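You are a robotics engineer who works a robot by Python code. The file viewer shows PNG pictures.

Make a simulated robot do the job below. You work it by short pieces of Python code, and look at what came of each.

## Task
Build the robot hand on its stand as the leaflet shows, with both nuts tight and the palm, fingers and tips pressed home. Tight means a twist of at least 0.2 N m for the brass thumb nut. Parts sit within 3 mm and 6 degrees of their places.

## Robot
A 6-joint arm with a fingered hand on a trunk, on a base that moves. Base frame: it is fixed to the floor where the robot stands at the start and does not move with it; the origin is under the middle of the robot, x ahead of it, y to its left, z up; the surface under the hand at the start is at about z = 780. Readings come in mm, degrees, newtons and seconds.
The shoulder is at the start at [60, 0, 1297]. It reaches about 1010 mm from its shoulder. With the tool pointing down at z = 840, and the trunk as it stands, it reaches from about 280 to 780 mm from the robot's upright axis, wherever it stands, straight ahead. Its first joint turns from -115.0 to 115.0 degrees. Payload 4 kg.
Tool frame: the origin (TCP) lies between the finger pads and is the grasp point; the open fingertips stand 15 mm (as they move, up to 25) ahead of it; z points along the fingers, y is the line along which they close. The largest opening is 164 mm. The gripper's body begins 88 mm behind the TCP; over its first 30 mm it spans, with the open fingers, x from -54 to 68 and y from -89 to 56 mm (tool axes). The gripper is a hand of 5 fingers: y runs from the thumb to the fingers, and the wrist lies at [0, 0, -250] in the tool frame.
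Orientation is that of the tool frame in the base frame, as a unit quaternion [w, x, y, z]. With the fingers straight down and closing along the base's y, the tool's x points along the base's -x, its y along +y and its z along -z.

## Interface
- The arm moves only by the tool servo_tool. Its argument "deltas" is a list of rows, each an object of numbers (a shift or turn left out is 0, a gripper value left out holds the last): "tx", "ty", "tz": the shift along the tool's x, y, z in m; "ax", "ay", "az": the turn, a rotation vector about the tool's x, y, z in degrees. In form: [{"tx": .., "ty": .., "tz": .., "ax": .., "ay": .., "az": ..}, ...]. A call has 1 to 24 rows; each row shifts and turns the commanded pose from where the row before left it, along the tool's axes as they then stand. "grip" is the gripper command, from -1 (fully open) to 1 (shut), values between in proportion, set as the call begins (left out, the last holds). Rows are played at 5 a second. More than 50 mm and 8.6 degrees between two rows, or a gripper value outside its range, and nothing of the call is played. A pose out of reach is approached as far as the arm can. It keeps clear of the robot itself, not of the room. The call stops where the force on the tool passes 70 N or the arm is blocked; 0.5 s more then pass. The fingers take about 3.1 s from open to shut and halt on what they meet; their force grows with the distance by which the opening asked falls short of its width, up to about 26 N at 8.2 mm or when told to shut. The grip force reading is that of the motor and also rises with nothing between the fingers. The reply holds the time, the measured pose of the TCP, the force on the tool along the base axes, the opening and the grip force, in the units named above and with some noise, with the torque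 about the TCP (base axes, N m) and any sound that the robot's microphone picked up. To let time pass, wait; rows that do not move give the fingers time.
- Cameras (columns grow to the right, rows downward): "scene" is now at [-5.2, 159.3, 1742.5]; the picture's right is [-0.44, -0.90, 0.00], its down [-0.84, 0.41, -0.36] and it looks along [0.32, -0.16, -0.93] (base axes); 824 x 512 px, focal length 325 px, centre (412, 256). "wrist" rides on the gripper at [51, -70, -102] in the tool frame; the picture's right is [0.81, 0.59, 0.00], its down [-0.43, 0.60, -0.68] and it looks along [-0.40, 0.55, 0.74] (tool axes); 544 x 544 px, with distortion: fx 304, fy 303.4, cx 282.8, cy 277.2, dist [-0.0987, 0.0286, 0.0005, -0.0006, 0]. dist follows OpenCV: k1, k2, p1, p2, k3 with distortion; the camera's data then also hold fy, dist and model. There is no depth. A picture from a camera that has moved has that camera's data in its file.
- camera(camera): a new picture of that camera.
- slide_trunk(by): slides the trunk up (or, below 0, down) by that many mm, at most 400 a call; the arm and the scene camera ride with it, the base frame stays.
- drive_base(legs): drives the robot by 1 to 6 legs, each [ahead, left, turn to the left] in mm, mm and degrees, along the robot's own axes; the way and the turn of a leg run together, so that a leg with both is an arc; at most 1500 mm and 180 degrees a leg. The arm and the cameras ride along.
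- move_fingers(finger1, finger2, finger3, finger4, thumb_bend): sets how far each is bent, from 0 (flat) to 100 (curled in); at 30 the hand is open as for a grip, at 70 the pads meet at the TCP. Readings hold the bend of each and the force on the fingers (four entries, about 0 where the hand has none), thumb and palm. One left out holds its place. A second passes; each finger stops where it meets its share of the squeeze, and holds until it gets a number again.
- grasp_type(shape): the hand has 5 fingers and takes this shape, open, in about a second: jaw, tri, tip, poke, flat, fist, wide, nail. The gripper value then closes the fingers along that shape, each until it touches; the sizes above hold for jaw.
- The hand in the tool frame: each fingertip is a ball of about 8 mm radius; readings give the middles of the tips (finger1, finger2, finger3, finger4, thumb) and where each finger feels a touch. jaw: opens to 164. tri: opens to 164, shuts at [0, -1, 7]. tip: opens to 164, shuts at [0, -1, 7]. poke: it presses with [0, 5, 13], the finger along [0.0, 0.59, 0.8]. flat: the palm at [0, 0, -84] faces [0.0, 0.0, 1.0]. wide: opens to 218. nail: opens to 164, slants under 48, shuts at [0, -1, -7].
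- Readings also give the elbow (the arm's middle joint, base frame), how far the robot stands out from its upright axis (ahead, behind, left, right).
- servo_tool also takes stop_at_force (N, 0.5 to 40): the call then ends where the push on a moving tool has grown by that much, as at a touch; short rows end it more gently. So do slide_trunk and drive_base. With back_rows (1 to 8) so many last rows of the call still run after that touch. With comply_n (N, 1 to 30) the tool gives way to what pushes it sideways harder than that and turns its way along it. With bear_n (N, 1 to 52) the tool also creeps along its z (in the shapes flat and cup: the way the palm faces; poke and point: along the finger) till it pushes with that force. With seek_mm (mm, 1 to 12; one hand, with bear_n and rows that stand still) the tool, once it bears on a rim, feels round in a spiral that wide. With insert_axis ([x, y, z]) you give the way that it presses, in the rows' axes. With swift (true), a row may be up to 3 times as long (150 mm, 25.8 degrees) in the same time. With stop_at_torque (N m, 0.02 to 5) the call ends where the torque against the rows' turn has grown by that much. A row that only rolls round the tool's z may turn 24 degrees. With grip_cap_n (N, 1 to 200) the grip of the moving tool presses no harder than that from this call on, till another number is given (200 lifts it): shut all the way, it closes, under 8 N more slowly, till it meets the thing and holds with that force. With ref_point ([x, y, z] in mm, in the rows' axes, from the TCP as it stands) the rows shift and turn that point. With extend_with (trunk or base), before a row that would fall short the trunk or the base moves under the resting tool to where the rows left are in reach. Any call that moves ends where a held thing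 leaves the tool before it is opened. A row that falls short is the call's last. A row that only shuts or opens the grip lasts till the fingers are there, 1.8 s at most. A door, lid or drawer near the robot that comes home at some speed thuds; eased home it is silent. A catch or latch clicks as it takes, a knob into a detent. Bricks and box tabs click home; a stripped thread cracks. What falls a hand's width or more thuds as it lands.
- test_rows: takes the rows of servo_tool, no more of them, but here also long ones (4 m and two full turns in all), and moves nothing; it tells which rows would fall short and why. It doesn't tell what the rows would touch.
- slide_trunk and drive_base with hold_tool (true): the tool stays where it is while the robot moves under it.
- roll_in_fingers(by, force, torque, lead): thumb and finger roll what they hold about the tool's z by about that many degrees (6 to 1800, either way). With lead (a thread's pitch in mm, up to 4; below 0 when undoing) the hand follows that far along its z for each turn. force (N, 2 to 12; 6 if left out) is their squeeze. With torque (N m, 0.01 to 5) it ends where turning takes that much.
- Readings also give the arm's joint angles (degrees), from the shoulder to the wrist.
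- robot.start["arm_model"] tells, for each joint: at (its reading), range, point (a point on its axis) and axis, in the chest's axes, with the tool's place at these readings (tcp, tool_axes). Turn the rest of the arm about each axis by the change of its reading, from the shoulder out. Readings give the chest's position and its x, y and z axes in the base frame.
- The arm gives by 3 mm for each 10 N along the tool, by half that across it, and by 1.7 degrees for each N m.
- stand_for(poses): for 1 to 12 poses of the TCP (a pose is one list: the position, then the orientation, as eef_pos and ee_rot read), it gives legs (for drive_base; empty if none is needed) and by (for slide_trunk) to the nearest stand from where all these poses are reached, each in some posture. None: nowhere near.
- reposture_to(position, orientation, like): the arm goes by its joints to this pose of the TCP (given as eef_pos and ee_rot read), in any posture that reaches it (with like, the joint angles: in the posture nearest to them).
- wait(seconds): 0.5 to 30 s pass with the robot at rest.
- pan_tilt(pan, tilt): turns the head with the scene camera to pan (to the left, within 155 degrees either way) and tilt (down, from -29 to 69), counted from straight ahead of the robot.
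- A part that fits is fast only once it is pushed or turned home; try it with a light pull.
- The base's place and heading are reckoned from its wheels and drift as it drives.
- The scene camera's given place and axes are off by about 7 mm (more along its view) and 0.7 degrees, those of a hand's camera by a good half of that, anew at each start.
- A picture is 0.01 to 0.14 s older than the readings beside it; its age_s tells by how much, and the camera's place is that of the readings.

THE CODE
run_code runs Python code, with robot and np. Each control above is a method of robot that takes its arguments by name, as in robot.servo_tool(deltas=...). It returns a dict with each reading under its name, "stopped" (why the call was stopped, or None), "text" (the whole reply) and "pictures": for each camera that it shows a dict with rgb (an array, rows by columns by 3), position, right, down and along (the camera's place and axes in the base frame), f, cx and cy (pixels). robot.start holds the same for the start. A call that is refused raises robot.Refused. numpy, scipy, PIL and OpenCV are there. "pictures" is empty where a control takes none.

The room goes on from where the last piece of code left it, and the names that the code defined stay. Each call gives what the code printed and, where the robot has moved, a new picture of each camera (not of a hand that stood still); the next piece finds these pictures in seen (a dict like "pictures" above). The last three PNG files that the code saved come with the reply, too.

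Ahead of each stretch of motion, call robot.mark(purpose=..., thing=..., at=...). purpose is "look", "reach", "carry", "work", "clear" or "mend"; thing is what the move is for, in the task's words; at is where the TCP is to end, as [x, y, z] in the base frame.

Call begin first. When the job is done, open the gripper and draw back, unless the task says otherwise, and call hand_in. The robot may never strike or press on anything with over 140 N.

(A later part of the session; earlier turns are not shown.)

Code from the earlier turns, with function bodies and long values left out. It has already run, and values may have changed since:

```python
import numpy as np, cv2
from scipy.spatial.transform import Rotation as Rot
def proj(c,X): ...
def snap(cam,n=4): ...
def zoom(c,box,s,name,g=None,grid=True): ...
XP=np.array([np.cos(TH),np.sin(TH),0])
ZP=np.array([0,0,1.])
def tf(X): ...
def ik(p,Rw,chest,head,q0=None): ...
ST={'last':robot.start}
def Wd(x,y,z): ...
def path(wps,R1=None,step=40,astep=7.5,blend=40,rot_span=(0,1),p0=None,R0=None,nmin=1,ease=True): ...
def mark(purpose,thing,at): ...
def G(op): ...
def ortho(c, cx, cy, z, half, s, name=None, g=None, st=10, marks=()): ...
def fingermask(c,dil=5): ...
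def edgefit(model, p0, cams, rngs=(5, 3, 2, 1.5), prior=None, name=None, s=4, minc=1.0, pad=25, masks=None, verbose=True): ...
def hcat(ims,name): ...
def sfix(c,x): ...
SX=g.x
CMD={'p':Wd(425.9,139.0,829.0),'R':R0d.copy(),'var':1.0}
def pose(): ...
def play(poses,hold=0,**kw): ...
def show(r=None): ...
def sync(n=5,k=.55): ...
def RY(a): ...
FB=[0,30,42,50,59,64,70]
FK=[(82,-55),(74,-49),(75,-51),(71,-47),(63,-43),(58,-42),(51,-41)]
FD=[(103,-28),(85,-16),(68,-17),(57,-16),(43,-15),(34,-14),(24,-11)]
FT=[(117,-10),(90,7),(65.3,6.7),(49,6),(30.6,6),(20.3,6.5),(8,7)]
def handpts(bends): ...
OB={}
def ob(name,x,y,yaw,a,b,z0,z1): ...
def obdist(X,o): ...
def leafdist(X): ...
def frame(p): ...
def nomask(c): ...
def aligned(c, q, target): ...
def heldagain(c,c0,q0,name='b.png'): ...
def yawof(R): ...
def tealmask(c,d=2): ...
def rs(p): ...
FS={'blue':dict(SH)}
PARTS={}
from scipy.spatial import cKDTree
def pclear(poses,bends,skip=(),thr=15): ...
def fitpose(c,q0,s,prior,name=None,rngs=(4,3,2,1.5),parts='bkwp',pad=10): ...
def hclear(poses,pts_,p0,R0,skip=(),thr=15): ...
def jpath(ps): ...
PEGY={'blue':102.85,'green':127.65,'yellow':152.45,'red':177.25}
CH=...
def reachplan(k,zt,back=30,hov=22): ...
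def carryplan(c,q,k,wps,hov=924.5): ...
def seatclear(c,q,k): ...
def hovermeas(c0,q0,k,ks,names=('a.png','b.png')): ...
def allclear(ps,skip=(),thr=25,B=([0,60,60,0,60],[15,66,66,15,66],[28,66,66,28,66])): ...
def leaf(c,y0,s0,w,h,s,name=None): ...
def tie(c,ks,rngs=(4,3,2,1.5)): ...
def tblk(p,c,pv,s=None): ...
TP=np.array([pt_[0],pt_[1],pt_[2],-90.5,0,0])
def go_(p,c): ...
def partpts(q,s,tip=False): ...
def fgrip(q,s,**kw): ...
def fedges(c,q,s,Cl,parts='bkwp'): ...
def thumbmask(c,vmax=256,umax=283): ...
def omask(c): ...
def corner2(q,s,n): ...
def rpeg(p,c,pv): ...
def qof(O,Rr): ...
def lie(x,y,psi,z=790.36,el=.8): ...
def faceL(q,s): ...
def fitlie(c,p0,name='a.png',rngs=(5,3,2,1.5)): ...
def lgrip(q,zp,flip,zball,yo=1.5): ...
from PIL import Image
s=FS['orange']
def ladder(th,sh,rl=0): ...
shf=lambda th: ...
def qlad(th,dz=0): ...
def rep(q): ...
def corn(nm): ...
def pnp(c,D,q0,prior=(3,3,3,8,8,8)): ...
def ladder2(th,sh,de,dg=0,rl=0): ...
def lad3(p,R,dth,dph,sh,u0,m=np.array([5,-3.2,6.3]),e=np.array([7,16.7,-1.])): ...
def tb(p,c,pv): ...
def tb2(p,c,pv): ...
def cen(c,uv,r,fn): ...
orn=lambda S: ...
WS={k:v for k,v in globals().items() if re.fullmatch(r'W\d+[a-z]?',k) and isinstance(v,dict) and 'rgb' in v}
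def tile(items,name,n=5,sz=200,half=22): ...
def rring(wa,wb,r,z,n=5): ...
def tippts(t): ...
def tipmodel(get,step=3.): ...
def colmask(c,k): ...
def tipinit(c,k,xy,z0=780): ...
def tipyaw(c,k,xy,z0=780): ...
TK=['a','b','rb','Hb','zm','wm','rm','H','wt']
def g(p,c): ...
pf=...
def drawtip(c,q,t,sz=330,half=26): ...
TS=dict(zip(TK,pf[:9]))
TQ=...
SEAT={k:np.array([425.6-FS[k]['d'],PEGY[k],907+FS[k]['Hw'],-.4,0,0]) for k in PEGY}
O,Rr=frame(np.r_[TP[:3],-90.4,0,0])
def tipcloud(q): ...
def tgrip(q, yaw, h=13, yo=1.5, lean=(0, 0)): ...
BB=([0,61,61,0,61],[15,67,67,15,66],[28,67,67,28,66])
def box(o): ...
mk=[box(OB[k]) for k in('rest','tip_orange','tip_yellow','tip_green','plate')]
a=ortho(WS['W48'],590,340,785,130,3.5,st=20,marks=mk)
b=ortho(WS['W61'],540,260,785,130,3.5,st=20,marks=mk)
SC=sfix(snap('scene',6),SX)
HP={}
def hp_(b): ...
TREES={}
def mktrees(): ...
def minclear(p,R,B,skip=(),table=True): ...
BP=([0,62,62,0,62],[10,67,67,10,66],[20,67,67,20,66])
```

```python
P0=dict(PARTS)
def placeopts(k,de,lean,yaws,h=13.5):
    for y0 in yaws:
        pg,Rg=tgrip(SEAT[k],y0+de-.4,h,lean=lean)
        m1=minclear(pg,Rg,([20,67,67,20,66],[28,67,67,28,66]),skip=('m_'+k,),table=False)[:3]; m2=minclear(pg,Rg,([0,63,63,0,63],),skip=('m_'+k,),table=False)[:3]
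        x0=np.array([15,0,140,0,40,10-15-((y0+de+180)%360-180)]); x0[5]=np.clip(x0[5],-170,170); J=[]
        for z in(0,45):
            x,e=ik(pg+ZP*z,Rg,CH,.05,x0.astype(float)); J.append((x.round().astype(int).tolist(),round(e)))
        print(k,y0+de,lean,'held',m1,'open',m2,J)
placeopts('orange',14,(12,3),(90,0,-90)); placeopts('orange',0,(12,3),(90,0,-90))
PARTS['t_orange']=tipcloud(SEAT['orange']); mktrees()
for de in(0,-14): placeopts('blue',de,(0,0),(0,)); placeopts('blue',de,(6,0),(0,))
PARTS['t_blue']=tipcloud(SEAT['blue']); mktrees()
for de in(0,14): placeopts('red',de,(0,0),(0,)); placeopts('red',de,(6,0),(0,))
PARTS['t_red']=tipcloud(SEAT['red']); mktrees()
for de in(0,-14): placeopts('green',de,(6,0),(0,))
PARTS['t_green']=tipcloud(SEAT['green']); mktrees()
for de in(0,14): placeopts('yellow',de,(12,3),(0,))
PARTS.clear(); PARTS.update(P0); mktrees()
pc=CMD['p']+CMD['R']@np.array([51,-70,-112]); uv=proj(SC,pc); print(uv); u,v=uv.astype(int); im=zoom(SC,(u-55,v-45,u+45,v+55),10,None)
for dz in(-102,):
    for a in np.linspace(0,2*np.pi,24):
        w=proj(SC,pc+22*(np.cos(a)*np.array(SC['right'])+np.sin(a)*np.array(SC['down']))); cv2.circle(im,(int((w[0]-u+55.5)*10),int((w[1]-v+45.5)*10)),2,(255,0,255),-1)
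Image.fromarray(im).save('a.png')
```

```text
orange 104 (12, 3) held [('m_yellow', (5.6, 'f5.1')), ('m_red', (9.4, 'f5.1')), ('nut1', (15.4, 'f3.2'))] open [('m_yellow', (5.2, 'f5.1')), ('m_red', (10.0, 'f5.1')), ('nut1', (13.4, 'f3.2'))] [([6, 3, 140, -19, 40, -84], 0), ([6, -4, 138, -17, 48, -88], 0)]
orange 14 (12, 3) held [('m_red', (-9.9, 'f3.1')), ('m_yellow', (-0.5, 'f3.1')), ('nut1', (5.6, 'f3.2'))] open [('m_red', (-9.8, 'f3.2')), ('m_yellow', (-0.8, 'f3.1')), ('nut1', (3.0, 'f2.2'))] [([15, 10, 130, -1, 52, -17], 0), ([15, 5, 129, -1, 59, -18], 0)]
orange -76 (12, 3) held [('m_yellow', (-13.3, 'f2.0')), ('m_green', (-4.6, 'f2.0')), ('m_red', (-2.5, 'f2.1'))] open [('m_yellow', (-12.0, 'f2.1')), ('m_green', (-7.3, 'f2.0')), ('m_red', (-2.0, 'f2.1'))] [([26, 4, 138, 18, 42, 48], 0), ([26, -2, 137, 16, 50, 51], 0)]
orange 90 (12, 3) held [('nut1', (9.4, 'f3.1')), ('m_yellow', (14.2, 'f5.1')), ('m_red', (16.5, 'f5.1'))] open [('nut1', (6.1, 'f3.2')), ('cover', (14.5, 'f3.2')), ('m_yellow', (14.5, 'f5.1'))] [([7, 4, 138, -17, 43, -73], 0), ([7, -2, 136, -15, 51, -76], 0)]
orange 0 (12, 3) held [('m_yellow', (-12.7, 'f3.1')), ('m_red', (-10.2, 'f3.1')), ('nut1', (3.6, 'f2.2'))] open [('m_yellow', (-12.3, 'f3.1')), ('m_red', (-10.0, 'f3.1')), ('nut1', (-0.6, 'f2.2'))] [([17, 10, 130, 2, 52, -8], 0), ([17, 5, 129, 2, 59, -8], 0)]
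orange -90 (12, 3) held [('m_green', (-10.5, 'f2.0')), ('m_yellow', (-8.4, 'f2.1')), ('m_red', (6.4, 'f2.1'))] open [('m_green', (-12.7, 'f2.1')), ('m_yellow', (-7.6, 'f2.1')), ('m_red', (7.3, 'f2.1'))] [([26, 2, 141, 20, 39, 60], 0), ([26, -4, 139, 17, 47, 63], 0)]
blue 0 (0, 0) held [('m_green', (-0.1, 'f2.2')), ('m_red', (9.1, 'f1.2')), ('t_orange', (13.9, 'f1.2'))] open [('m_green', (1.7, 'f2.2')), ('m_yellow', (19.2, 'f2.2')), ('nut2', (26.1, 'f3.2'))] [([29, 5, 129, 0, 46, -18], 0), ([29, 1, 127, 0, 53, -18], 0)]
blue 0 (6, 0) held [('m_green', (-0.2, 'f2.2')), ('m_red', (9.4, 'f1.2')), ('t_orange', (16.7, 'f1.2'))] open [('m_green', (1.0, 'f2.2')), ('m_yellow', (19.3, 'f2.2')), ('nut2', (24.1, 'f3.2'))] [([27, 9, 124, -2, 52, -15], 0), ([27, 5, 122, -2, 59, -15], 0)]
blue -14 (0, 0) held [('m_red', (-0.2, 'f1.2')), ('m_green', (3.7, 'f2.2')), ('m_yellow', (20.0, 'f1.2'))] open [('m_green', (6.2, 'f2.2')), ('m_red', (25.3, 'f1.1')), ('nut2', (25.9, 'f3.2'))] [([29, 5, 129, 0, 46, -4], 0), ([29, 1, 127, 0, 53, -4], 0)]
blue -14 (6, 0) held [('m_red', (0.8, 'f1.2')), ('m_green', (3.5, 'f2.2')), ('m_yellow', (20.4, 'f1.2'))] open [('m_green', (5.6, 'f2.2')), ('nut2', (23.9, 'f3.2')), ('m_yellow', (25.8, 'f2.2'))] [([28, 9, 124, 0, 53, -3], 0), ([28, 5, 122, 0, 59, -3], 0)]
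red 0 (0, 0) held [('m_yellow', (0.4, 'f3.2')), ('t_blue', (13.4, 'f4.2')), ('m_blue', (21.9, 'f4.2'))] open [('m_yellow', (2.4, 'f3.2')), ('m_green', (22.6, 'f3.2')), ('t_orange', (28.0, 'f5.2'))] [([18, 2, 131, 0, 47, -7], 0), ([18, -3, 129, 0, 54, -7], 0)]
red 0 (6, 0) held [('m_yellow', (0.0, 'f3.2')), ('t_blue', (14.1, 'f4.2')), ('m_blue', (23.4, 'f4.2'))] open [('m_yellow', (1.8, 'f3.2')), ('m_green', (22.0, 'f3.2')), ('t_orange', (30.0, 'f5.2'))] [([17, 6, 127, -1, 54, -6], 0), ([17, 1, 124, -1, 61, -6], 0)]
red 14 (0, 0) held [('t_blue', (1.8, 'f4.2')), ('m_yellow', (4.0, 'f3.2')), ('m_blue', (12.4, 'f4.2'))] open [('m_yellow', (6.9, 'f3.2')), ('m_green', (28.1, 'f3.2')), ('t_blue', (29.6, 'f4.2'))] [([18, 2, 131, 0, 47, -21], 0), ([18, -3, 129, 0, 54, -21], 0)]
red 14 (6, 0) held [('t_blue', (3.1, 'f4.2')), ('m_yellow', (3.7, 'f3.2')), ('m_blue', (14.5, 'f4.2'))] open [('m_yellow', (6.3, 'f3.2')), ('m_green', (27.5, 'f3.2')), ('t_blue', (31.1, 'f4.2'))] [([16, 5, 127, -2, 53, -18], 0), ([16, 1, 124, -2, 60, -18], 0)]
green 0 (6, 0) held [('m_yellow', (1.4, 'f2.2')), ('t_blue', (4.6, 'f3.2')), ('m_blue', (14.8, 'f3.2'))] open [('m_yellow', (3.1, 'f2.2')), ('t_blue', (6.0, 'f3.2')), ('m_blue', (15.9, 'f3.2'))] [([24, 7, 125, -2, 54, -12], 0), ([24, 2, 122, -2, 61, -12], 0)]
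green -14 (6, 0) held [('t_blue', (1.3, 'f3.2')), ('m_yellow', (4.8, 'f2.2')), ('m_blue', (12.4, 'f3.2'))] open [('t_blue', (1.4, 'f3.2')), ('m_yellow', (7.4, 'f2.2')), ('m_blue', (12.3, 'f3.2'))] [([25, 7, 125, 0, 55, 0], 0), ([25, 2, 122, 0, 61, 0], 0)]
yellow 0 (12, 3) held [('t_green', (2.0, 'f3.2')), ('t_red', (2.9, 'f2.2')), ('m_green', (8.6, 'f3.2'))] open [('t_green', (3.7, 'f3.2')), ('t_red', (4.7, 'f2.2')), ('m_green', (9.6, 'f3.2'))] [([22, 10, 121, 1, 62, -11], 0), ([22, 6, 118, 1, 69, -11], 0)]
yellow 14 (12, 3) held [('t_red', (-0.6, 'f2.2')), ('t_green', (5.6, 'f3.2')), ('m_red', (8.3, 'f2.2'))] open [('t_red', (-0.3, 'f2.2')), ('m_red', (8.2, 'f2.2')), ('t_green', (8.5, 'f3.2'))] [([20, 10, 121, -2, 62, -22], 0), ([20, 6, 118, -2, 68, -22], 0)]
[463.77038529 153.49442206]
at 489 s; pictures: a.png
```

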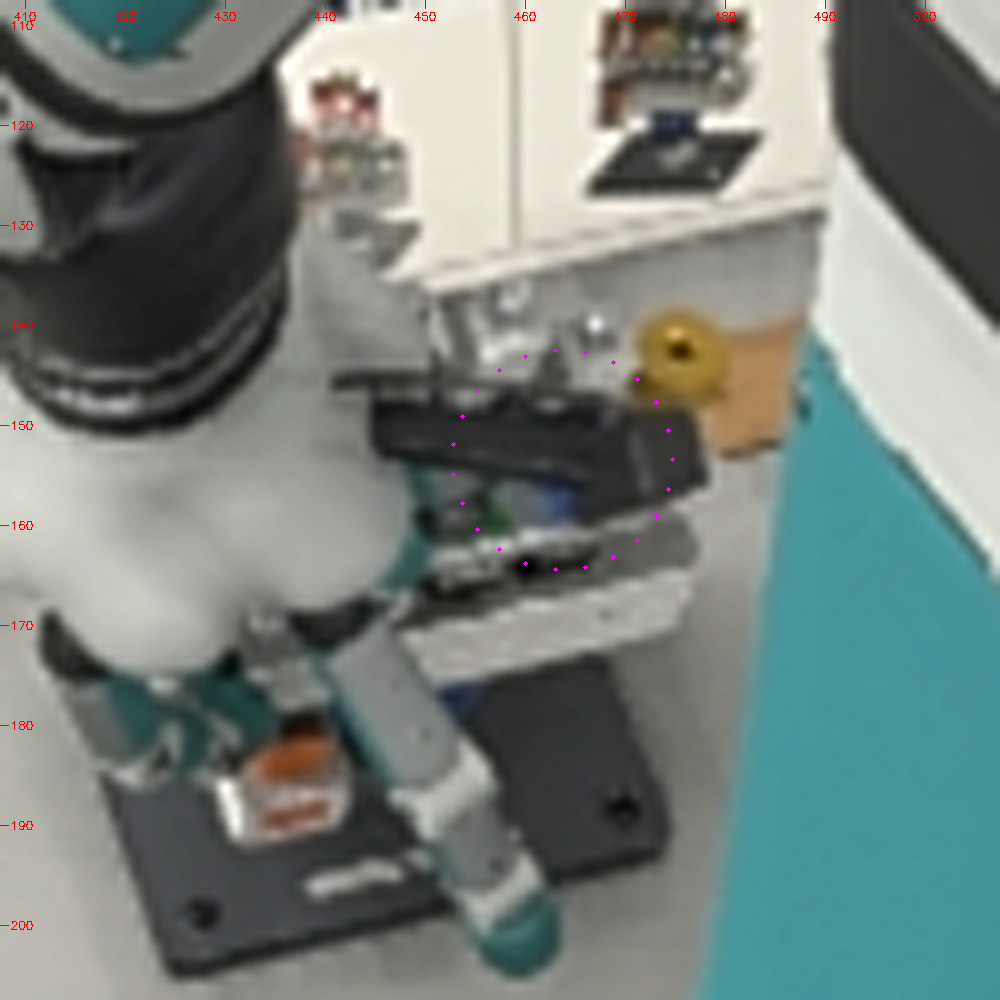

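```python
_h0=handpts
def handpts(b):
    H,r_,nm=_h0(b); return np.vstack([H,[57,-78,-116],[30,-41,-135]]),np.r_[r_,20,14],nm+['cam2','cam3']
HP.clear()
BP=([0,63,63,0,63],[8,67,67,8,66],[17,67,67,17,66])
for k,y0,des in(('orange',83.5,(3,5,7,10)),('yellow',75,(0,3,5)),('green',44.5,(-14,-11,-8,-5))):
    print(k)
    for de in des:
        L=[]
        for lx in(-6,-3,0,3,6,9):
          for ly in(-6,-3,0,3,6):
            pg,Rg=tgrip(TQ[k],y0+de,13.5,lean=(lx,ly)); m=minclear(pg,Rg,BP,skip=('tip_'+k,)+(('tip_orange',) if k!='orange' else()))
            L.append((m[0][1][0],de,lx,ly,m[:4]))
        for l in sorted(L,key=lambda l:-min(l[0],9)+.2*abs(l[2])+.1*abs(l[3]))[:2]: print('  ',l)
```

```text
orange
   (9.4, 3, 6, 3, [('table', (9.4, 'f4.2')), ('rest1', (10.0, 'f1.2')), ('rest', (14.2, 'f1.2')), ('tip_yellow', (22.9, 'f3.2'))])
   (7.8, 3, 3, 0, [('rest1', (7.8, 'f1.2')), ('rest', (8.1, 'f1.2')), ('table', (12.9, 'f1.2')), ('leaflet', (22.6, 'f5.0'))])
   (9.3, 5, 6, 0, [('rest', (9.3, 'f1.2')), ('rest1', (10.6, 'f1.2')), ('table', (14.5, 'f1.2')), ('tip_yellow', (24.3, 'f3.2'))])
   (9.4, 5, 6, 3, [('table', (9.4, 'f4.2')), ('rest1', (12.5, 'f1.2')), ('rest', (14.0, 'f1.2')), ('tip_yellow', (23.8, 'f3.2'))])
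   (9.0, 7, 6, 0, [('rest', (9.0, 'f1.2')), ('rest1', (13.4, 'f1.2')), ('table', (14.5, 'f1.2')), ('tip_yellow', (25.1, 'f3.2'))])
   (9.4, 7, 6, 3, [('table', (9.4, 'f4.2')), ('rest', (13.8, 'f1.2')), ('rest1', (15.1, 'f1.2')), ('tip_yellow', (24.7, 'f3.2'))])
   (9.4, 10, 6, 3, [('table', (9.4, 'f4.2')), ('rest', (13.6, 'f1.2')), ('rest1', (19.3, 'f1.2')), ('tip_yellow', (24.4, 'f5.2'))])
   (8.7, 10, 6, 0, [('rest', (8.7, 'f1.2')), ('table', (14.5, 'f1.2')), ('rest1', (17.8, 'f1.2')), ('tip_yellow', (25.1, 'f5.2'))])
yellow
   (5.8, 0, 9, 6, [('table', (5.8, 'f4.2')), ('rest1', (9.6, 'f1.2')), ('leaflet', (10.4, 'f4.2')), ('rest', (20.0, 'f1.2'))])
   (4.8, 0, 9, 3, [('rest1', (4.8, 'f1.2')), ('table', (10.9, 'f4.2')), ('leaflet', (11.0, 'f4.2')), ('rest', (15.0, 'f1.2'))])
   (7.4, 3, 9, 3, [('rest1', (7.4, 'f1.2')), ('table', (10.9, 'f4.2')), ('rest', (15.0, 'f1.2')), ('leaflet', (16.3, 'f4.2'))])
   (5.5, 3, 0, 3, [('rest1', (5.5, 'f1.2')), ('table', (6.3, 'f4.2')), ('leaflet', (9.2, 'f5.0')), ('rest', (10.4, 'f1.2'))])
   (9.2, 5, 6, 3, [('rest1', (9.2, 'f1.2')), ('table', (9.4, 'f4.2')), ('rest', (13.5, 'f1.2')), ('leaflet', (14.2, 'f5.0'))])
   (7.9, 5, 3, 3, [('table', (7.9, 'f4.2')), ('rest1', (8.8, 'f1.2')), ('leaflet', (11.5, 'f5.0')), ('rest', (12.0, 'f1.2'))])
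green
   (7.6, -14, 6, 0, [('leaflet', (7.6, 'f3.0')), ('palm', (8.8, 'f5.0')), ('nut1', (9.2, 'cam')), ('plate', (11.9, 'f5.2'))])
   (7.5, -14, 6, -3, [('palm', (7.5, 'f5.0')), ('table', (9.4, 'f1.2')), ('leaflet', (9.5, 'f3.0')), ('plate', (11.8, 'f5.2'))])
   (8.8, -11, 6, -3, [('palm', (8.8, 'f5.0')), ('table', (9.4, 'f1.2')), ('leaflet', (9.5, 'f3.0')), ('nut1', (9.9, 'cam'))])
   (6.2, -11, 3, -3, [('nut1', (6.2, 'cam')), ('palm', (6.9, 'f5.0')), ('table', (7.9, 'f1.2')), ('cover', (9.1, 'cam'))])
   (6.7, -8, 9, -3, [('leaflet', (6.7, 'f3.0')), ('nut1', (10.3, 'cam')), ('table', (10.9, 'f1.2')), ('palm', (12.5, 'f5.0'))])
   (5.8, -8, 6, -3, [('nut1', (5.8, 'cam')), ('cover', (9.4, 'cam')), ('table', (9.4, 'f1.2')), ('leaflet', (9.7, 'f3.0'))])
   (6.4, -5, 9, -3, [('nut1', (6.4, 'cam')), ('leaflet', (7.1, 'f3.0')), ('cover', (10.3, 'cam')), ('table', (10.9, 'f1.2'))])
   (5.8, -5, 9, -6, [('table', (5.8, 'f1.2')), ('leaflet', (9.2, 'f3.0')), ('nut1', (10.5, 'cam')), ('palm', (12.2, 'f5.0'))])
at 489 s; pictures: none, as the robot has not moved
```

```python
for de,ln in((4,(6,0)),(4,(6,3)),(2,(6,3)),(4,(8,2))): placeopts('orange',de,ln,(90,))
TG={'orange':(83.5+4,(6,2)),'blue':(14.7-8,(2,0)),'red':(7.5+7,(0,0)),'green':(44.5-8,(7,-3)),'yellow':(75+3,(3,3))}
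p,R=pose(); pg,Rg=tgrip(TQ['orange'],TG['orange'][0],13.5,lean=TG['orange'][1])
ph=pg-Rg[:,2]*36
w1=p-XP*1.5-R[:,2]*3; w2=p-XP*3-R[:,2]*38
ps1=[(w1,R)]+path([w2,Wd(400,262,975),Wd(560,345,900),ph],Rg,p0=w1,R0=R,step=45,blend=40,rot_span=(.2,.9))
print(len(ps1),[tf(a).round().tolist() for a,b in ps1])
print(allclear(ps1,thr=20,B=([0,64,64,0,64],[20,64,64,20,64]),skip=('m_orange',)))
print(pclear(ps1,[0,64,64,0,64],thr=20)); print(jpath(ps1)[::3])
```

```text
orange 94 (6, 0) held [('nut1', (13.2, 'f3.2')), ('m_yellow', (13.2, 'f5.1')), ('m_red', (16.9, 'f5.1'))] open [('nut1', (9.9, 'f3.2')), ('m_yellow', (13.1, 'f5.1')), ('m_green', (15.9, 'f5.1'))] [([11, 1, 140, -10, 38, -87], 0), ([11, -5, 139, -8, 46, -88], 0)]
orange 94 (6, 3) held [('m_yellow', (10.8, 'f5.1')), ('nut1', (12.2, 'f3.2')), ('m_green', (15.0, 'f5.1'))] open [('nut1', (9.1, 'f3.2')), ('m_yellow', (10.9, 'f5.1')), ('m_green', (14.0, 'f5.1'))] [([11, 3, 138, -9, 42, -87], 0), ([11, -3, 136, -8, 49, -89], 0)]
orange 92 (6, 3) held [('nut1', (11.5, 'f3.2')), ('m_yellow', (12.3, 'f5.1')), ('m_green', (16.2, 'f5.1'))] open [('nut1', (8.3, 'f3.2')), ('m_yellow', (12.4, 'f5.1')), ('m_green', (15.4, 'f5.1'))] [([11, 4, 138, -9, 42, -85], 0), ([11, -2, 136, -8, 49, -87], 0)]
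orange 94 (8, 2) held [('m_yellow', (12.0, 'f5.1')), ('nut1', (12.1, 'f3.2')), ('m_red', (15.6, 'f5.1'))] open [('nut1', (9.1, 'f3.2')), ('m_yellow', (11.8, 'f5.1')), ('m_green', (15.8, 'f5.1'))] [([10, 3, 139, -12, 41, -83], 0), ([10, -3, 137, -11, 48, -85], 0)]
11 [[377.0, 195.0, 924.0], [375.0, 199.0, 939.0], [382.0, 222.0, 963.0], [405.0, 259.0, 969.0], [440.0, 283.0, 956.0], [476.0, 302.0, 939.0], [513.0, 321.0, 922.0], [549.0, 338.0, 903.0], [582.0, 347.0, 874.0], [605.0, 349.0, 847.0], [615.0, 350.0, 836.0]]
{'cover': (5.8, 'f3.2'), 'nut1': (9.6, 'f3.1'), 'm_red': (12.9, 'f4.1'), 'tip_orange': (16.1, 'f2.2'), 'm_yellow': (19.6, 'f5.0')}
{'m_red': (18.8, 'f5.2', [380.0, 217.0, 957.0]), 'm_yellow': (19.6, 'f5.0', [377.0, 195.0, 924.0]), 'm_orange': (0.3, 'f5.2', [377.0, 195.0, 924.0])}
[[4, 3, 144, -28, 35, -63], [-5, 2, 135, -21, 45, -61], [-6, 24, 113, -13, 46, -64], [-5, 44, 91, -7, 49, -68]]
at 489 s; pictures: none, as the robot has not moved
```

```python
mark('clear','orange thumb',w2)
r=play([(p-XP*1.0+ZP*.5,R)],grip=G(31)); print(r['opening'],r['finger forces'],tf(np.array(r['ft_force'])).round(1),r['bend'])
mark('reach','orange tip',pg)
w1=p-XP*2-R[:,2]*6
ps1=[(w1,R)]+path([w2,Wd(400,262,975),Wd(560,345,900),ph],Rg,p0=w1,R0=R,step=45,blend=40,rot_span=(.2,.9))
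r=play(ps1); show(r)
def fittip(c,k,q0,prior=(4,4,.3,12,.3,.3),name='a.png',rngs=(3,2.5,2,1.5),verbose=True):
    q=edgefit(tipmodel(lambda p,c:(p,TS),2.),q0,[c],rngs=rngs,prior=list(prior),name=None,verbose=verbose)
    if name:
        im=drawtip(c,q,TS,sz=700); O,Rr=frame(q); uv=proj(c,O+tippts(TS)@Rr.T); m=(uv.min(0)+uv.max(0))/2; h=int((uv.max(0)-uv.min(0)).max()*.65); x0,y0=np.clip(m-h,0,544-2*h).astype(int); ss=700/(2*h)
        mm,n,ok=edgefit.obs[0]
        for (u,v) in mm[ok]: cv2.circle(im,(int((u-x0+.5)*ss),int((v-y0+.5)*ss)),2,(0,255,0),-1)
        Image.fromarray(im).save(name)
    return q
W114=tealmask(sync(6,.6),2)
xy=tipinit(W114,'orange',TQ['orange'][:2]); print(xy)
qt=fittip(W114,'orange',np.r_[xy,TQ['orange'][2:]])
```

```text
19.2 [0.1, 0.0, 0.0, 0.1, 0.5, 0.0] [ 0.6 -0.8  0. ] [26.0, 66.0, 66.0, 21.0, 65.0]
t 492.5 cmd [615.2 350.2 835.6] cam-cmd [-0.5 -0.2 -4.6] eef-cmd [ 0.5 -1.2 -2.5] rot [ 0.43  0.09 -0.28] 
   F [-0.5  0.   0.2] T [ 0.01 -0.02  0.  ] open 31.4 gf 0.1 ff [0.1, 0.0, 0.1, 0.1, 0.1, 0.0] J [-4.4, 46.2, 0.0, 89.6, -7.3, 48.2, -67.9] []
[613.78568308 344.45203252]
fit [ 6.1539e+02  3.4425e+02  7.8001e+02  8.1960e+01 -1.0000e-02 -3.0000e-02] rms 0.36 med 0.22 n 48
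at 492 s; pictures: scene, wrist, a.png
```

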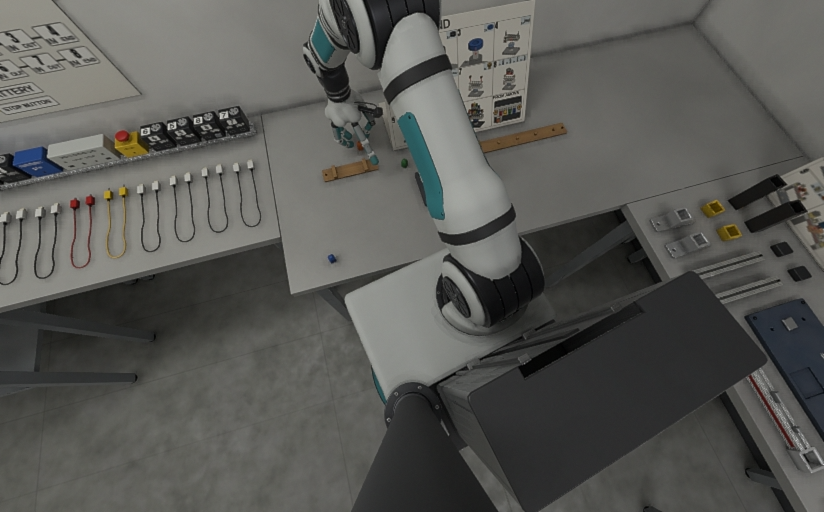

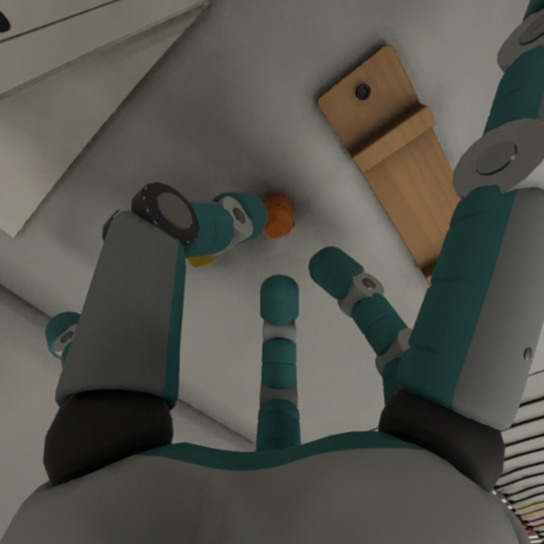

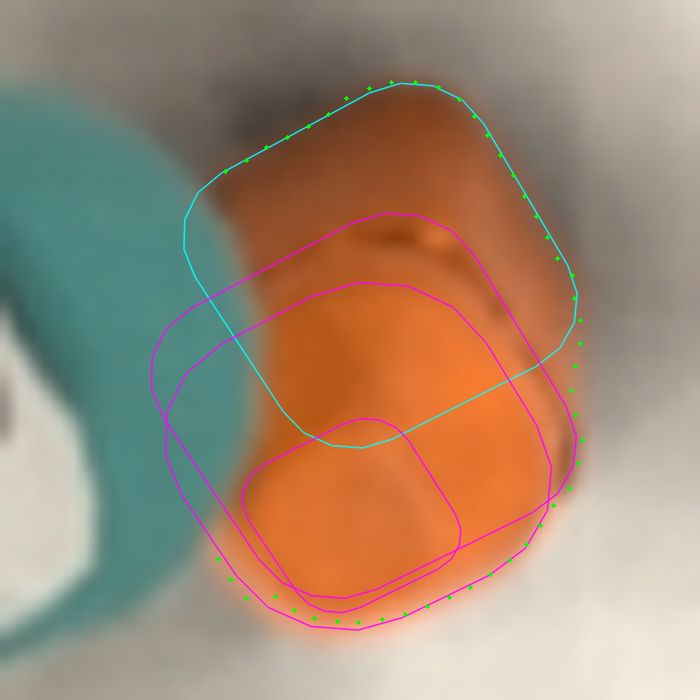

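```python
W114=tealmask(sync(6,.7),2); qt=fittip(W114,'orange',qt,name=None); TQ['orange']=qt
pg,Rg=tgrip(qt,qt[3]+4,13.5,lean=TG['orange'][1]); print(tf(pg).round(1),tf(pose()[0]).round(1))
mark('reach','orange tip',pg)
r=play(path([pg-Rg[:,2]*20,pg],Rg,step=14,blend=8,nmin=4,rot_span=(0,.5))); show(r)
W115=tealmask(sync(6,.4),2); qt=fittip(W115,'orange',qt)
pg2,_=tgrip(qt,qt[3]+4,13.5,lean=TG['orange'][1]); print(tf(pg2-pose()[0]).round(1))
```

```text
fit [ 6.1509e+02  3.4364e+02  7.7999e+02  8.2170e+01  1.0000e-02 -6.0000e-02] rms 0.38 med 0.21 n 48
[615.4 345.8 799.8] [615.2 349.5 832.4]
t 493.6 cmd [615.4 345.8 799.8] cam-cmd [-1.   1.2  0.6] eef-cmd [-0.2  1.4  1. ] rot [0.06 0.15 0.27] 
   F [ 0.7 -0.2 -0.1] T [ 0.01  0.03 -0.01] open 31.4 gf 0.2 ff [0.1, 0.0, 0.0, 0.1, 0.1, 0.0] J [-3.8, 49.8, 0.0, 88.6, -7.0, 45.6, -66.4] []
fit [ 6.1398e+02  3.4381e+02  7.8017e+02  8.3460e+01 -1.0000e-01 -1.0000e-02] rms 0.46 med 0.29 n 68
[-0.9 -0.3 -0.1]
at 494 s; pictures: scene, wrist, a.png
```

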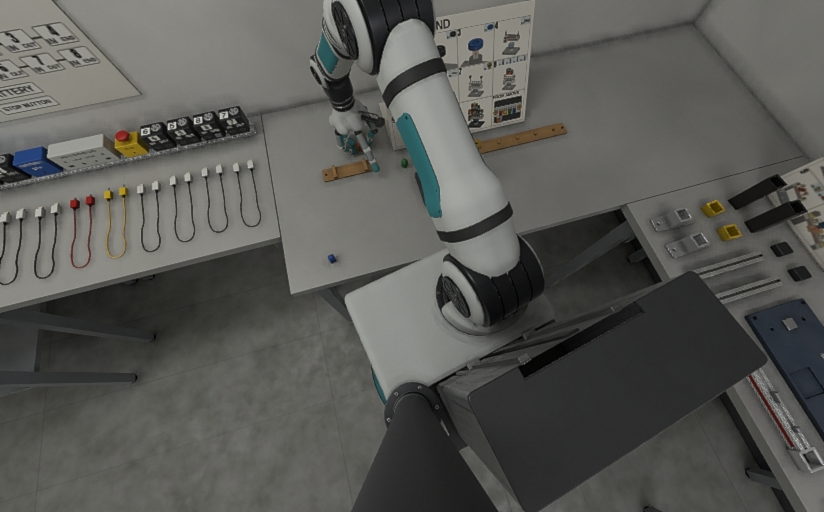

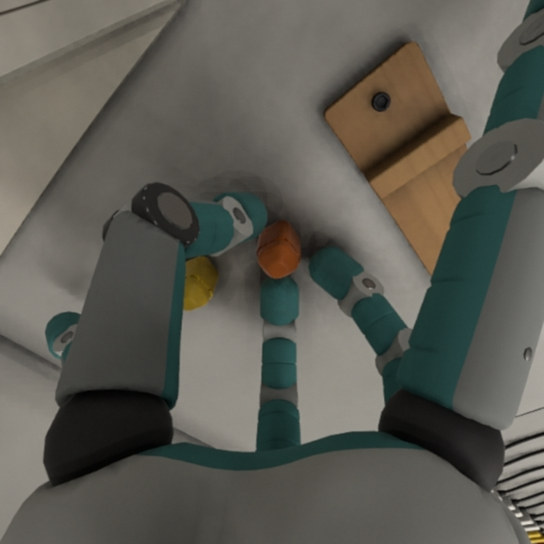

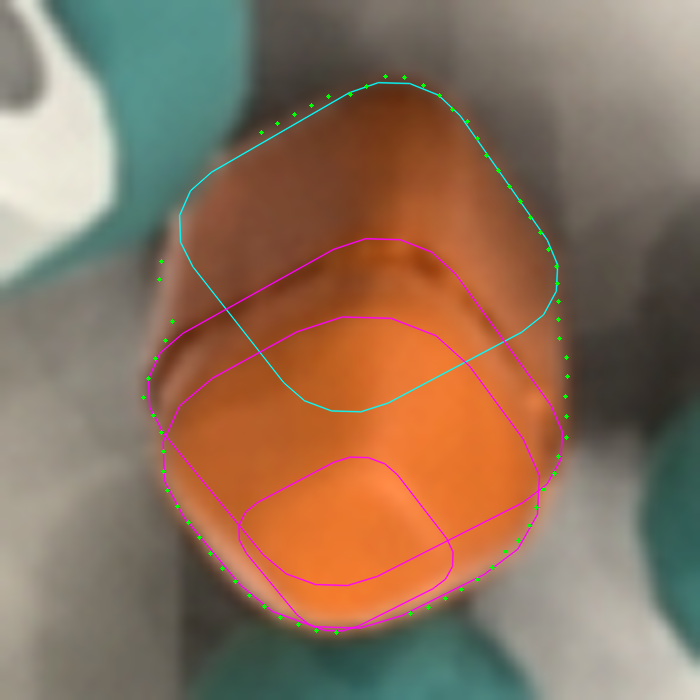

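```python
r=play([(pg2,Rg)],hold=4,grip=1,grip_cap_n=14); show(r); print(r['fingertips'],r.get('touch'),r['bend'])
W116=tealmask(sync(8,.2),2); qh=fittip(W116,'orange',qt,prior=(3,3,.3,12,2,2))
def rept(q):
    O,Rr=frame(q); p,R=pose(); print('q',np.round(q,1).tolist(),'in tool',(R.T@(O-p)).round(1),'delta',round((yawof(R)-q[3]+45)%90-45,1))
    for nm,t in zip(['f2','f3','th'],[ST['last']['fingertips'][i] for i in(1,2,4)]): print('  ',nm,(Rr.T@(p+R@np.array(t)-O)).round(1))
rept(qh)
```

```text
t 495.1 cmd [614.3 346.  800. ] cam-cmd [-0.   0.8 -0.6] eef-cmd [-0.9  0.6 -0.9] rot [-0.01  0.15  0.25] 
   F [ 1.  -0.  -0.3] T [0.01 0.05 0.  ] open 15.9 gf 13.4 ff [0.0, 6.8, 6.5, 0.0, 12.7, 0.0] J [-3.8, 49.7, 0.0, 88.9, -7.1, 45.4, -66.4] ['mean force: [-0.24, 0.03, 0.31]']
[[104.9, -33.4, -4.3], [7.3, 12.8, 4.9], [-8.2, 12.3, 5.8], [-104.5, -34.4, -3.6], [0.0, -15.0, 5.9]] [None, [6.9, 6.9, 5.4], [-6.8, 7.9, 7.5], None, [-0.3, -10.2, 6.2]] [12.0, 67.0, 67.0, 12.0, 66.0]
fit [614.49 343.79 780.2   82.98  -1.11   2.85] rms 0.41 med 0.19 n 38
q [614.5, 343.8, 780.2, 83.0, -1.1, 2.8] in tool [-1.1 -0.2 19.7] delta 3.2
   f2 [13.7  9.4 13.6]
   f3 [14.  -6.2 13. ]
   th [-13.6   0.6  15. ]
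at 495 s; pictures: scene, wrist, a.png
```

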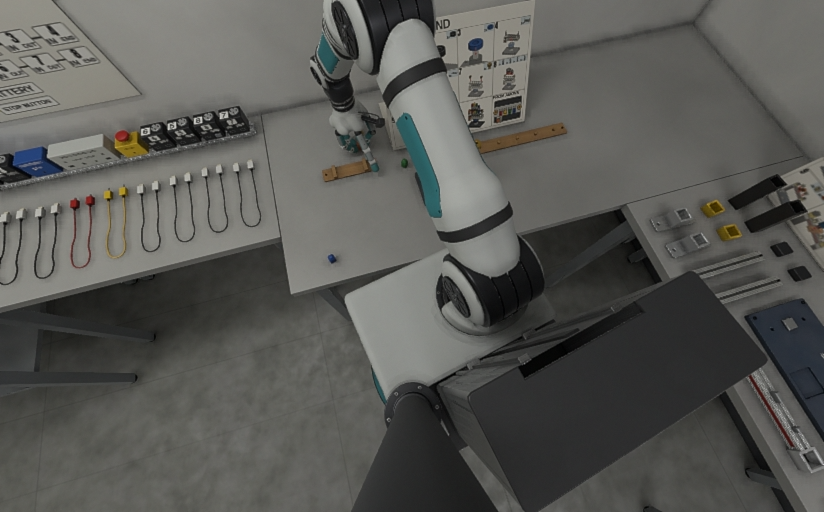

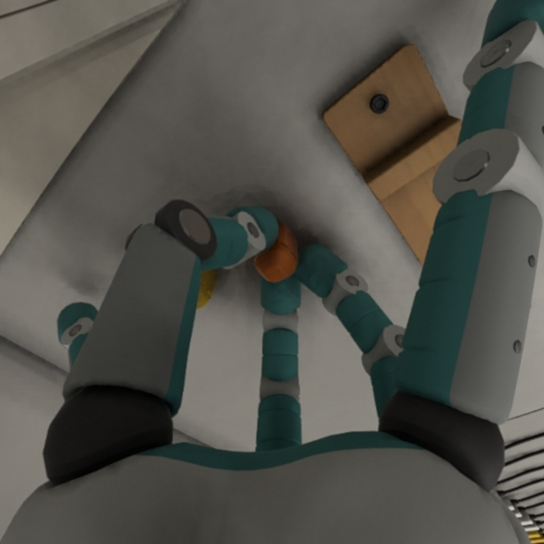

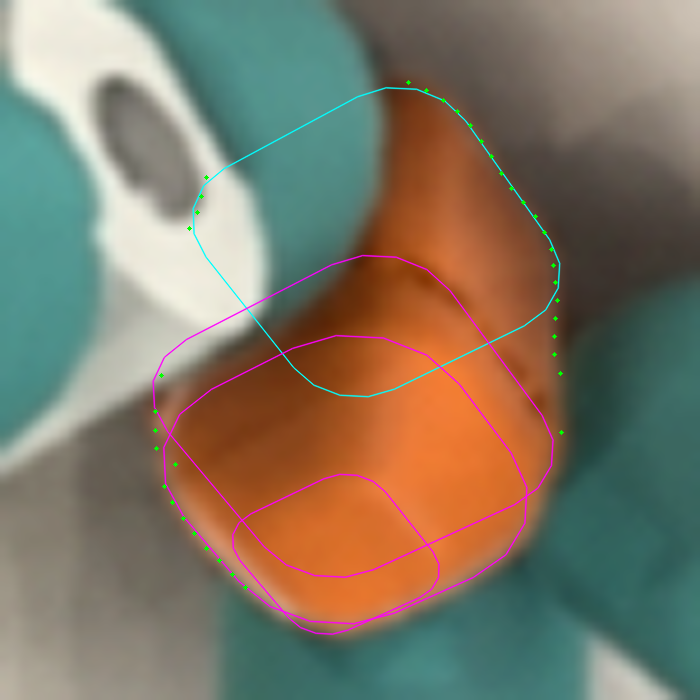

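```python
def tippts(t):
    return np.array(rring(t['a'],t['b'],t['rb'],0)+rring(t['a'],t['b'],t['rb'],t['Hb'])+rring(t['wm'],t['wm'],t['rm'],t['zm'])+rring(t['wt'],t['wt'],t['wt']*.5,t['H'])+rring(t['w2'],t['w2'],t['w2']*.62,t['z2']))
def inmask(c,k,q,thumb=False):
    M=colmask(c,k); O,Rr=frame(q); ce=proj(c,O+Rr[:,2]*12); occ=np.zeros_like(M)
    if thumb:
        tm=fingermask(c,0); tm[:,284:]=False; tm[258:,:]=False; tm[:185,:]=False; tm[:,:215]=False; tm[250:,262:]=False
        yy,xx=np.nonzero(tm); im=np.zeros(M.shape,np.uint8); cv2.fillConvexPoly(im,cv2.convexHull(np.c_[xx,yy].astype(np.int32)),1); occ=cv2.dilate(im,np.ones((5,5)))>0
    def f(m):
        d=ce-m; d/=np.linalg.norm(d,axis=1,keepdims=True); a=np.clip(np.round(m+2.2*d).astype(int),0,543); b=np.clip(np.round(m-2.5*d).astype(int),0,543); i=np.clip(np.round(m).astype(int),0,543)
        return M[a[:,1],a[:,0]]&~M[b[:,1],b[:,0]]&~occ[i[:,1],i[:,0]]
    return f
WS.update(W114=W114,W115=W115,W116=W116)
VW=[('blue','W31'),('blue','W30'),('blue','W36'),('red','W54'),('red','W53'),('green','W10'),('orange','W43'),('orange','W114'),('orange','W115')]
Q0=[[283.9,492.2,14.4],[284.3,491.5,15],[*tipinit(WS['W36'],'blue',(284,492)),15],[305.4,61.1,7.9],[306.4,61.3,7.1],[518,231.6,44],[614.2,344.1,83.9],TQ['orange'][[0,1,3]],qt[[0,1,3]]]
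cams=[nomask(dict(WS[n])) for k,n in VW]; idx={id(c):i for i,c in enumerate(cams)}
TK=['a','rb','zm','wm','rm','H','wt','w2']
def g(p,c):
    i=idx[id(c)]; t=dict(zip(TK,p[:8])); t['b']=t['a']; t['Hb']=16.6; t['z2']=24.; j=8+4*i; return np.r_[p[j:j+2],780+p[j+3],p[j+2],0,0],t
p0=np.r_[[8.35,3.6,21,7.7,5,26.6,3.8,6.2],np.ravel([list(q)+[0] for q in Q0])]
mk=[inmask(c,k,g(p0,c)[0],thumb=(n=='W114')) for c,(k,n) in zip(cams,VW)]
pf=edgefit(tipmodel(g,2.),p0,cams,rngs=(2.5,2,1.5,1.5),prior=[2,1,.5,2,1,3,1,1]+[5,5,20,.7]*len(VW),masks=mk,name=None,verbose=False)
print(dict(zip(TK,pf[:8].round(2).tolist()))); print(pf[8:].reshape(-1,4).round(1),[int(o[2].sum()) for o in edgefit.obs])
ims=[drawtip(c,*g(pf,c)) for c in cams]
Image.fromarray(np.vstack([np.hstack(ims[i:i+3]) for i in(0,3,6)])).save('a.png')
```

```text
{'a': 8.26, 'rb': 4.05, 'zm': 21.2, 'wm': 7.85, 'rm': 5.65, 'H': 26.66, 'wt': 3.75, 'w2': 5.89}
[[ 2.840e+02  4.923e+02  1.440e+01 -3.000e-01]
 [ 2.842e+02  4.915e+02  1.520e+01  2.000e-01]
 [ 2.847e+02  4.945e+02  1.570e+01  3.000e-01]
 [ 3.056e+02  6.090e+01  7.100e+00 -3.000e-01]
 [ 3.065e+02  6.110e+01  6.900e+00 -3.000e-01]
 [ 5.184e+02  2.317e+02  4.510e+01 -3.000e-01]
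 [ 6.146e+02  3.451e+02  8.290e+01  1.600e+00]
 [ 6.151e+02  3.436e+02  8.170e+01 -1.000e-01]
 [ 6.138e+02  3.437e+02  8.310e+01  4.000e-01]] [69, 51, 75, 66, 54, 68, 79, 47, 74]
at 495 s; pictures: a.png
```

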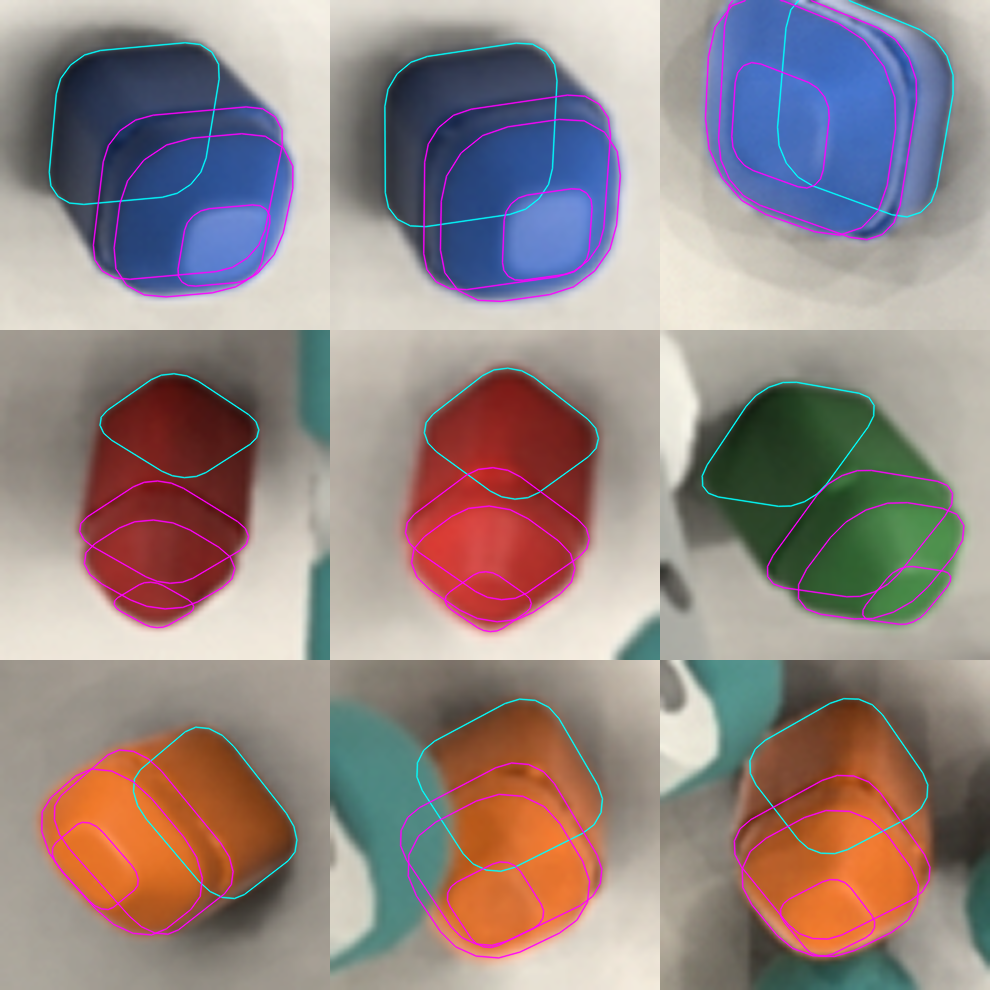

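```python
TS=g(pf,cams[0])[1]
def fittip(c,k,q0,prior=(4,4,.3,12,.3,.3),name='a.png',rngs=(3,2.5,2,1.5),thumb=True,verbose=True):
    c=nomask(dict(c)); q=edgefit(tipmodel(lambda p,c:(p,TS),1.5),q0,[c],rngs=rngs,prior=list(prior),name=None,verbose=verbose,masks=[inmask(c,k,q0,thumb)])
    if name:
        im=drawtip(c,q,TS,sz=700); O,Rr=frame(q); uv=proj(c,O+tippts(TS)@Rr.T); m=(uv.min(0)+uv.max(0))/2; h=int((uv.max(0)-uv.min(0)).max()*.65); x0,y0=np.clip(m-h,0,544-2*h).astype(int); ss=700/(2*h)
        mm,n,ok=edgefit.obs[0]
        for (u,v) in mm[ok]: cv2.circle(im,(int((u-x0+.5)*ss),int((v-y0+.5)*ss)),2,(0,255,0),-1)
        Image.fromarray(im).save(name)
    return q
np.set_printoptions(suppress=True,precision=2,linewidth=160)
qh=fittip(W116,'orange',qt,prior=(3,3,.3,12,2,2)); rept(qh)
OB.pop('tip_orange',None)
T=SEAT['orange']+[0,0,0,90,0,0]; pe,Re=aligned(None,qh,T); p,R=pose(); ph=pe+ZP*30
ps=path([p+ZP*50,Wd(520,320,930),Wd(400,250,990),Wd(*tf(pe)[:2],985),ph],Re,step=45,blend=35,rot_span=(.1,.8))
print(len(ps),tf(pe).round(1),yawof(Re),allclear(ps+[(pe,Re)],thr=20,B=([15,67,67,15,66],[28,67,67,28,66]),skip=('m_orange',)))
print('held',hclear(ps,tipcloud(qh),p,R,thr=25)); print(jpath(ps)[::3],jpath(ps)[-1])
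```

```text
fit [614.42 343.51 780.37  83.15  -2.42   2.41] rms 0.32 med 0.2 n 76
q [614.4, 343.5, 780.4, 83.1, -2.4, 2.4] in tool [-1.1 -0.6 19.6] delta 3.1
   f2 [13.8  9.1 13.8]
   f3 [14.  -6.4 13. ]
   th [-13.6   0.4  14.5]
11 [378.9 192.6 939.9] 92.49510172977922 {'rest1': (12.5, 'f1.2'), 'nut1': (14.1, 'f3.2'), 'm_yellow': (14.8, 'f5.1'), 'm_green': (17.2, 'f5.1'), 'm_red': (18.1, 'f4.1'), 'rest': (19.8, 'f1.2')}
held {'m_red': (19.7, [380.0, 196.0, 980.0]), 'm_orange': (20.6, [379.0, 193.0, 970.0])}
[[-4, 49, 89, -7, 47, -67], [-4, 30, 105, -6, 47, -70], [0, 9, 126, -5, 46, -77], [12, -4, 139, -5, 46, -91]] [13, -3, 139, -5, 43, -92]
at 495 s; pictures: a.png
```

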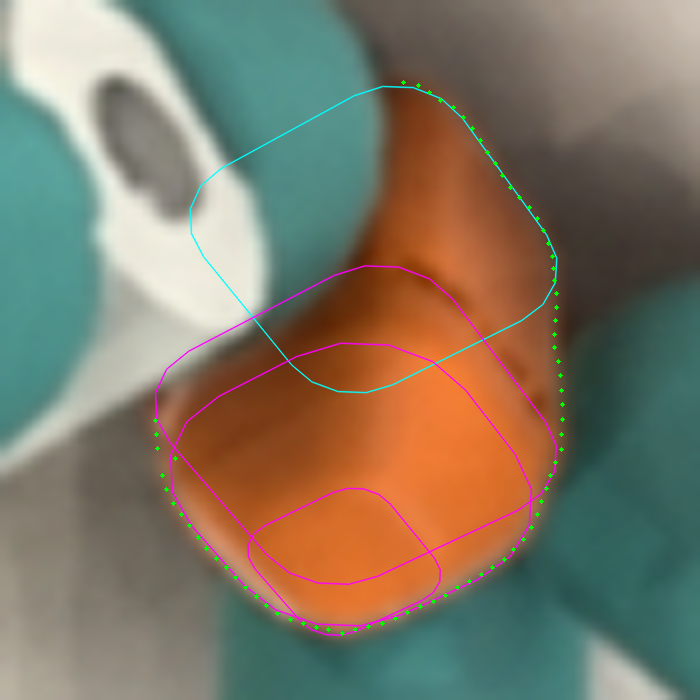

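```python
qf=fittip(W115,'orange',qt,prior=(3,3,.3,12,2,2),name=None); qf2=fittip(W115,'orange',qt,prior=(3,3,.3,12,.01,.01),name=None)
zoom(W115,(245,210,315,290),8,'b.png'); zoom(W116,(245,210,315,290),8,'c.png')
hcat([np.array(Image.open('b.png')),np.array(Image.open('c.png'))],'a.png')
```

```text
fit [613.86 343.6  780.2   83.51  -0.81   0.19] rms 0.39 med 0.21 n 92
fit [613.89 343.76 780.24  83.77  -0.1   -0.01] rms 0.41 med 0.2 n 92
at 495 s; pictures: b.png, c.png, a.png
```

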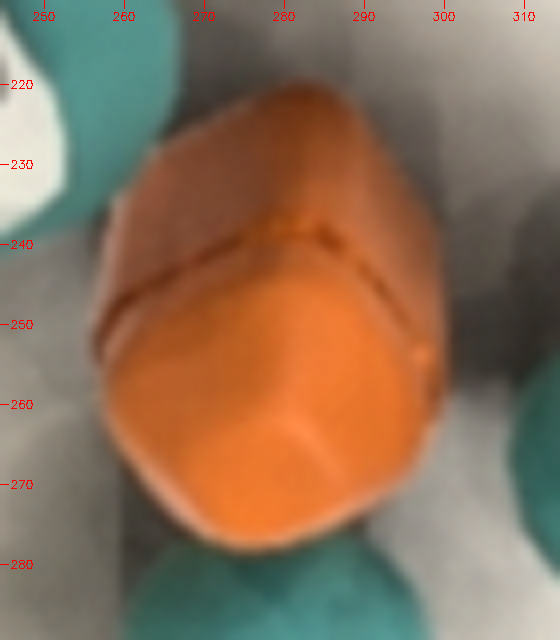

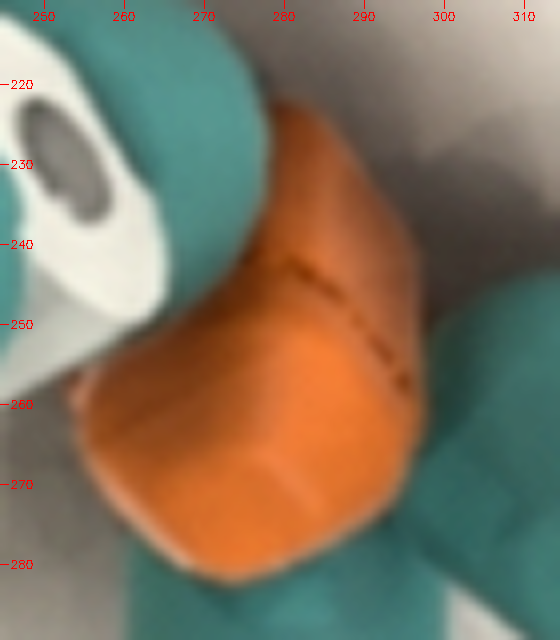

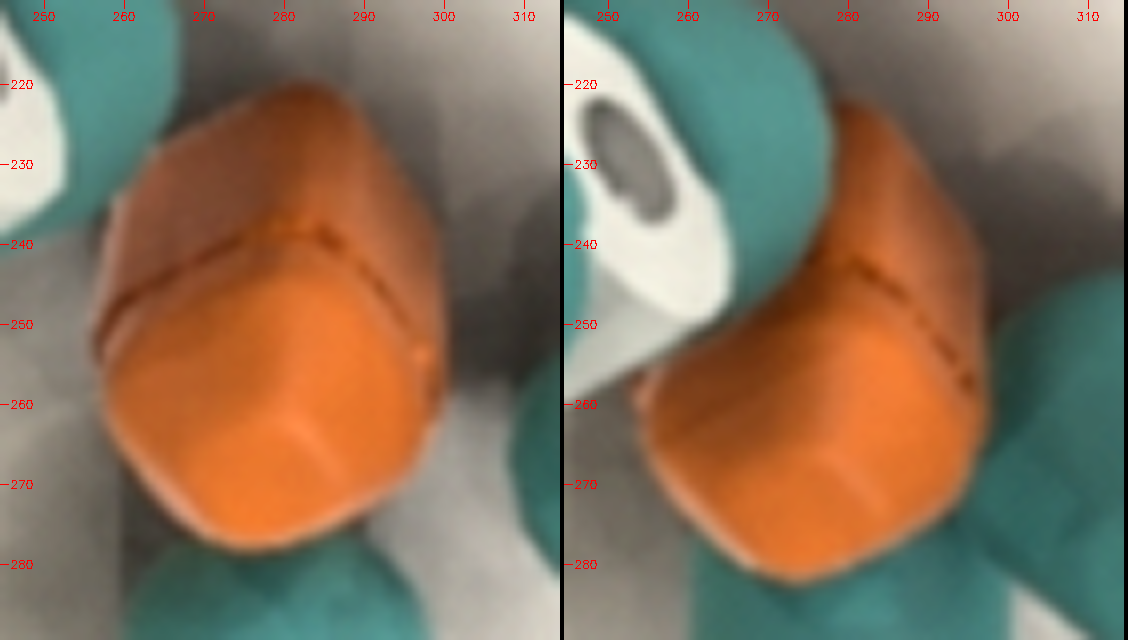

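```python
qh[4:]=[-1.7,2.0]; c0=W116; q0=qh.copy()
pe,Re=aligned(None,qh,T); p,R=pose(); ph=pe+ZP*30
ps=path([p+ZP*50,Wd(520,320,930),Wd(400,250,990),Wd(*tf(pe)[:2],985),ph],Re,step=45,blend=35,rot_span=(.1,.8))
mark('carry','orange tip',pe)
r=play(ps); show(r); print(r['fingertips'],r.get('touch'),r['bend'])
W117=sync(8,.6); qp=heldagain(W117,c0,q0); print(qp)
qh=fittip(W117,'orange',qp,prior=(2,2,.3,5,1.5,1.5)); rept(qh)
qm=fitpose(thumbmask(dict(W117)),np.r_[TP[:3],-90.4,0,0],FS['orange'],[3,3,.5,2,.3,.3],name='b.png',rngs=(4,3,2,1.5),pad=15)
```

```text
t 497.7 cmd [379.  192.9 969.8] cam-cmd [-0.  -1.2 -0.3] eef-cmd [-1.7 -1.1  0.1] rot [-0.22  0.04  0.02] 
   F [-0.1  0.6 -0.9] T [-0.01  0.02  0.01] open 15.8 gf 14.3 ff [0.0, 7.2, 7.1, 0.0, 13.7, 0.0] J [13.3, -3.4, 0.0, 139.5, -5.8, 43.8, -91.1] []
[[88.9, -28.9, 5.1], [7.9, 12.7, 6.3], [-8.2, 12.3, 5.8], [-89.2, -29.3, 5.0], [-0.2, -16.2, 6.0]] [None, [7.6, 6.8, 5.5], [-7.3, 6.4, 6.8], None, [-0.3, -10.8, 6.5]] [27.0, 67.0, 67.0, 28.0, 66.0]
[379.57 190.29 950.25  89.59   0.13   0.03]
fit [380.1  190.02 950.29  89.26  -0.73  -1.08] rms 0.23 med 0.11 n 73
q [380.1, 190.0, 950.3, 89.3, -0.7, -1.1] in tool [-1.6 -0.8 19.6] delta 3.2
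   f2 [13.7 10.  12.7]
   f3 [14.3 -6.1 12.9]
   th [-14.6   0.3  14.4]
fit [383.43 185.55 868.74 -90.03   0.13   0.01] rms 0.48 med 0.18 n 75
at 498 s; pictures: scene, wrist, a.png, b.png
```

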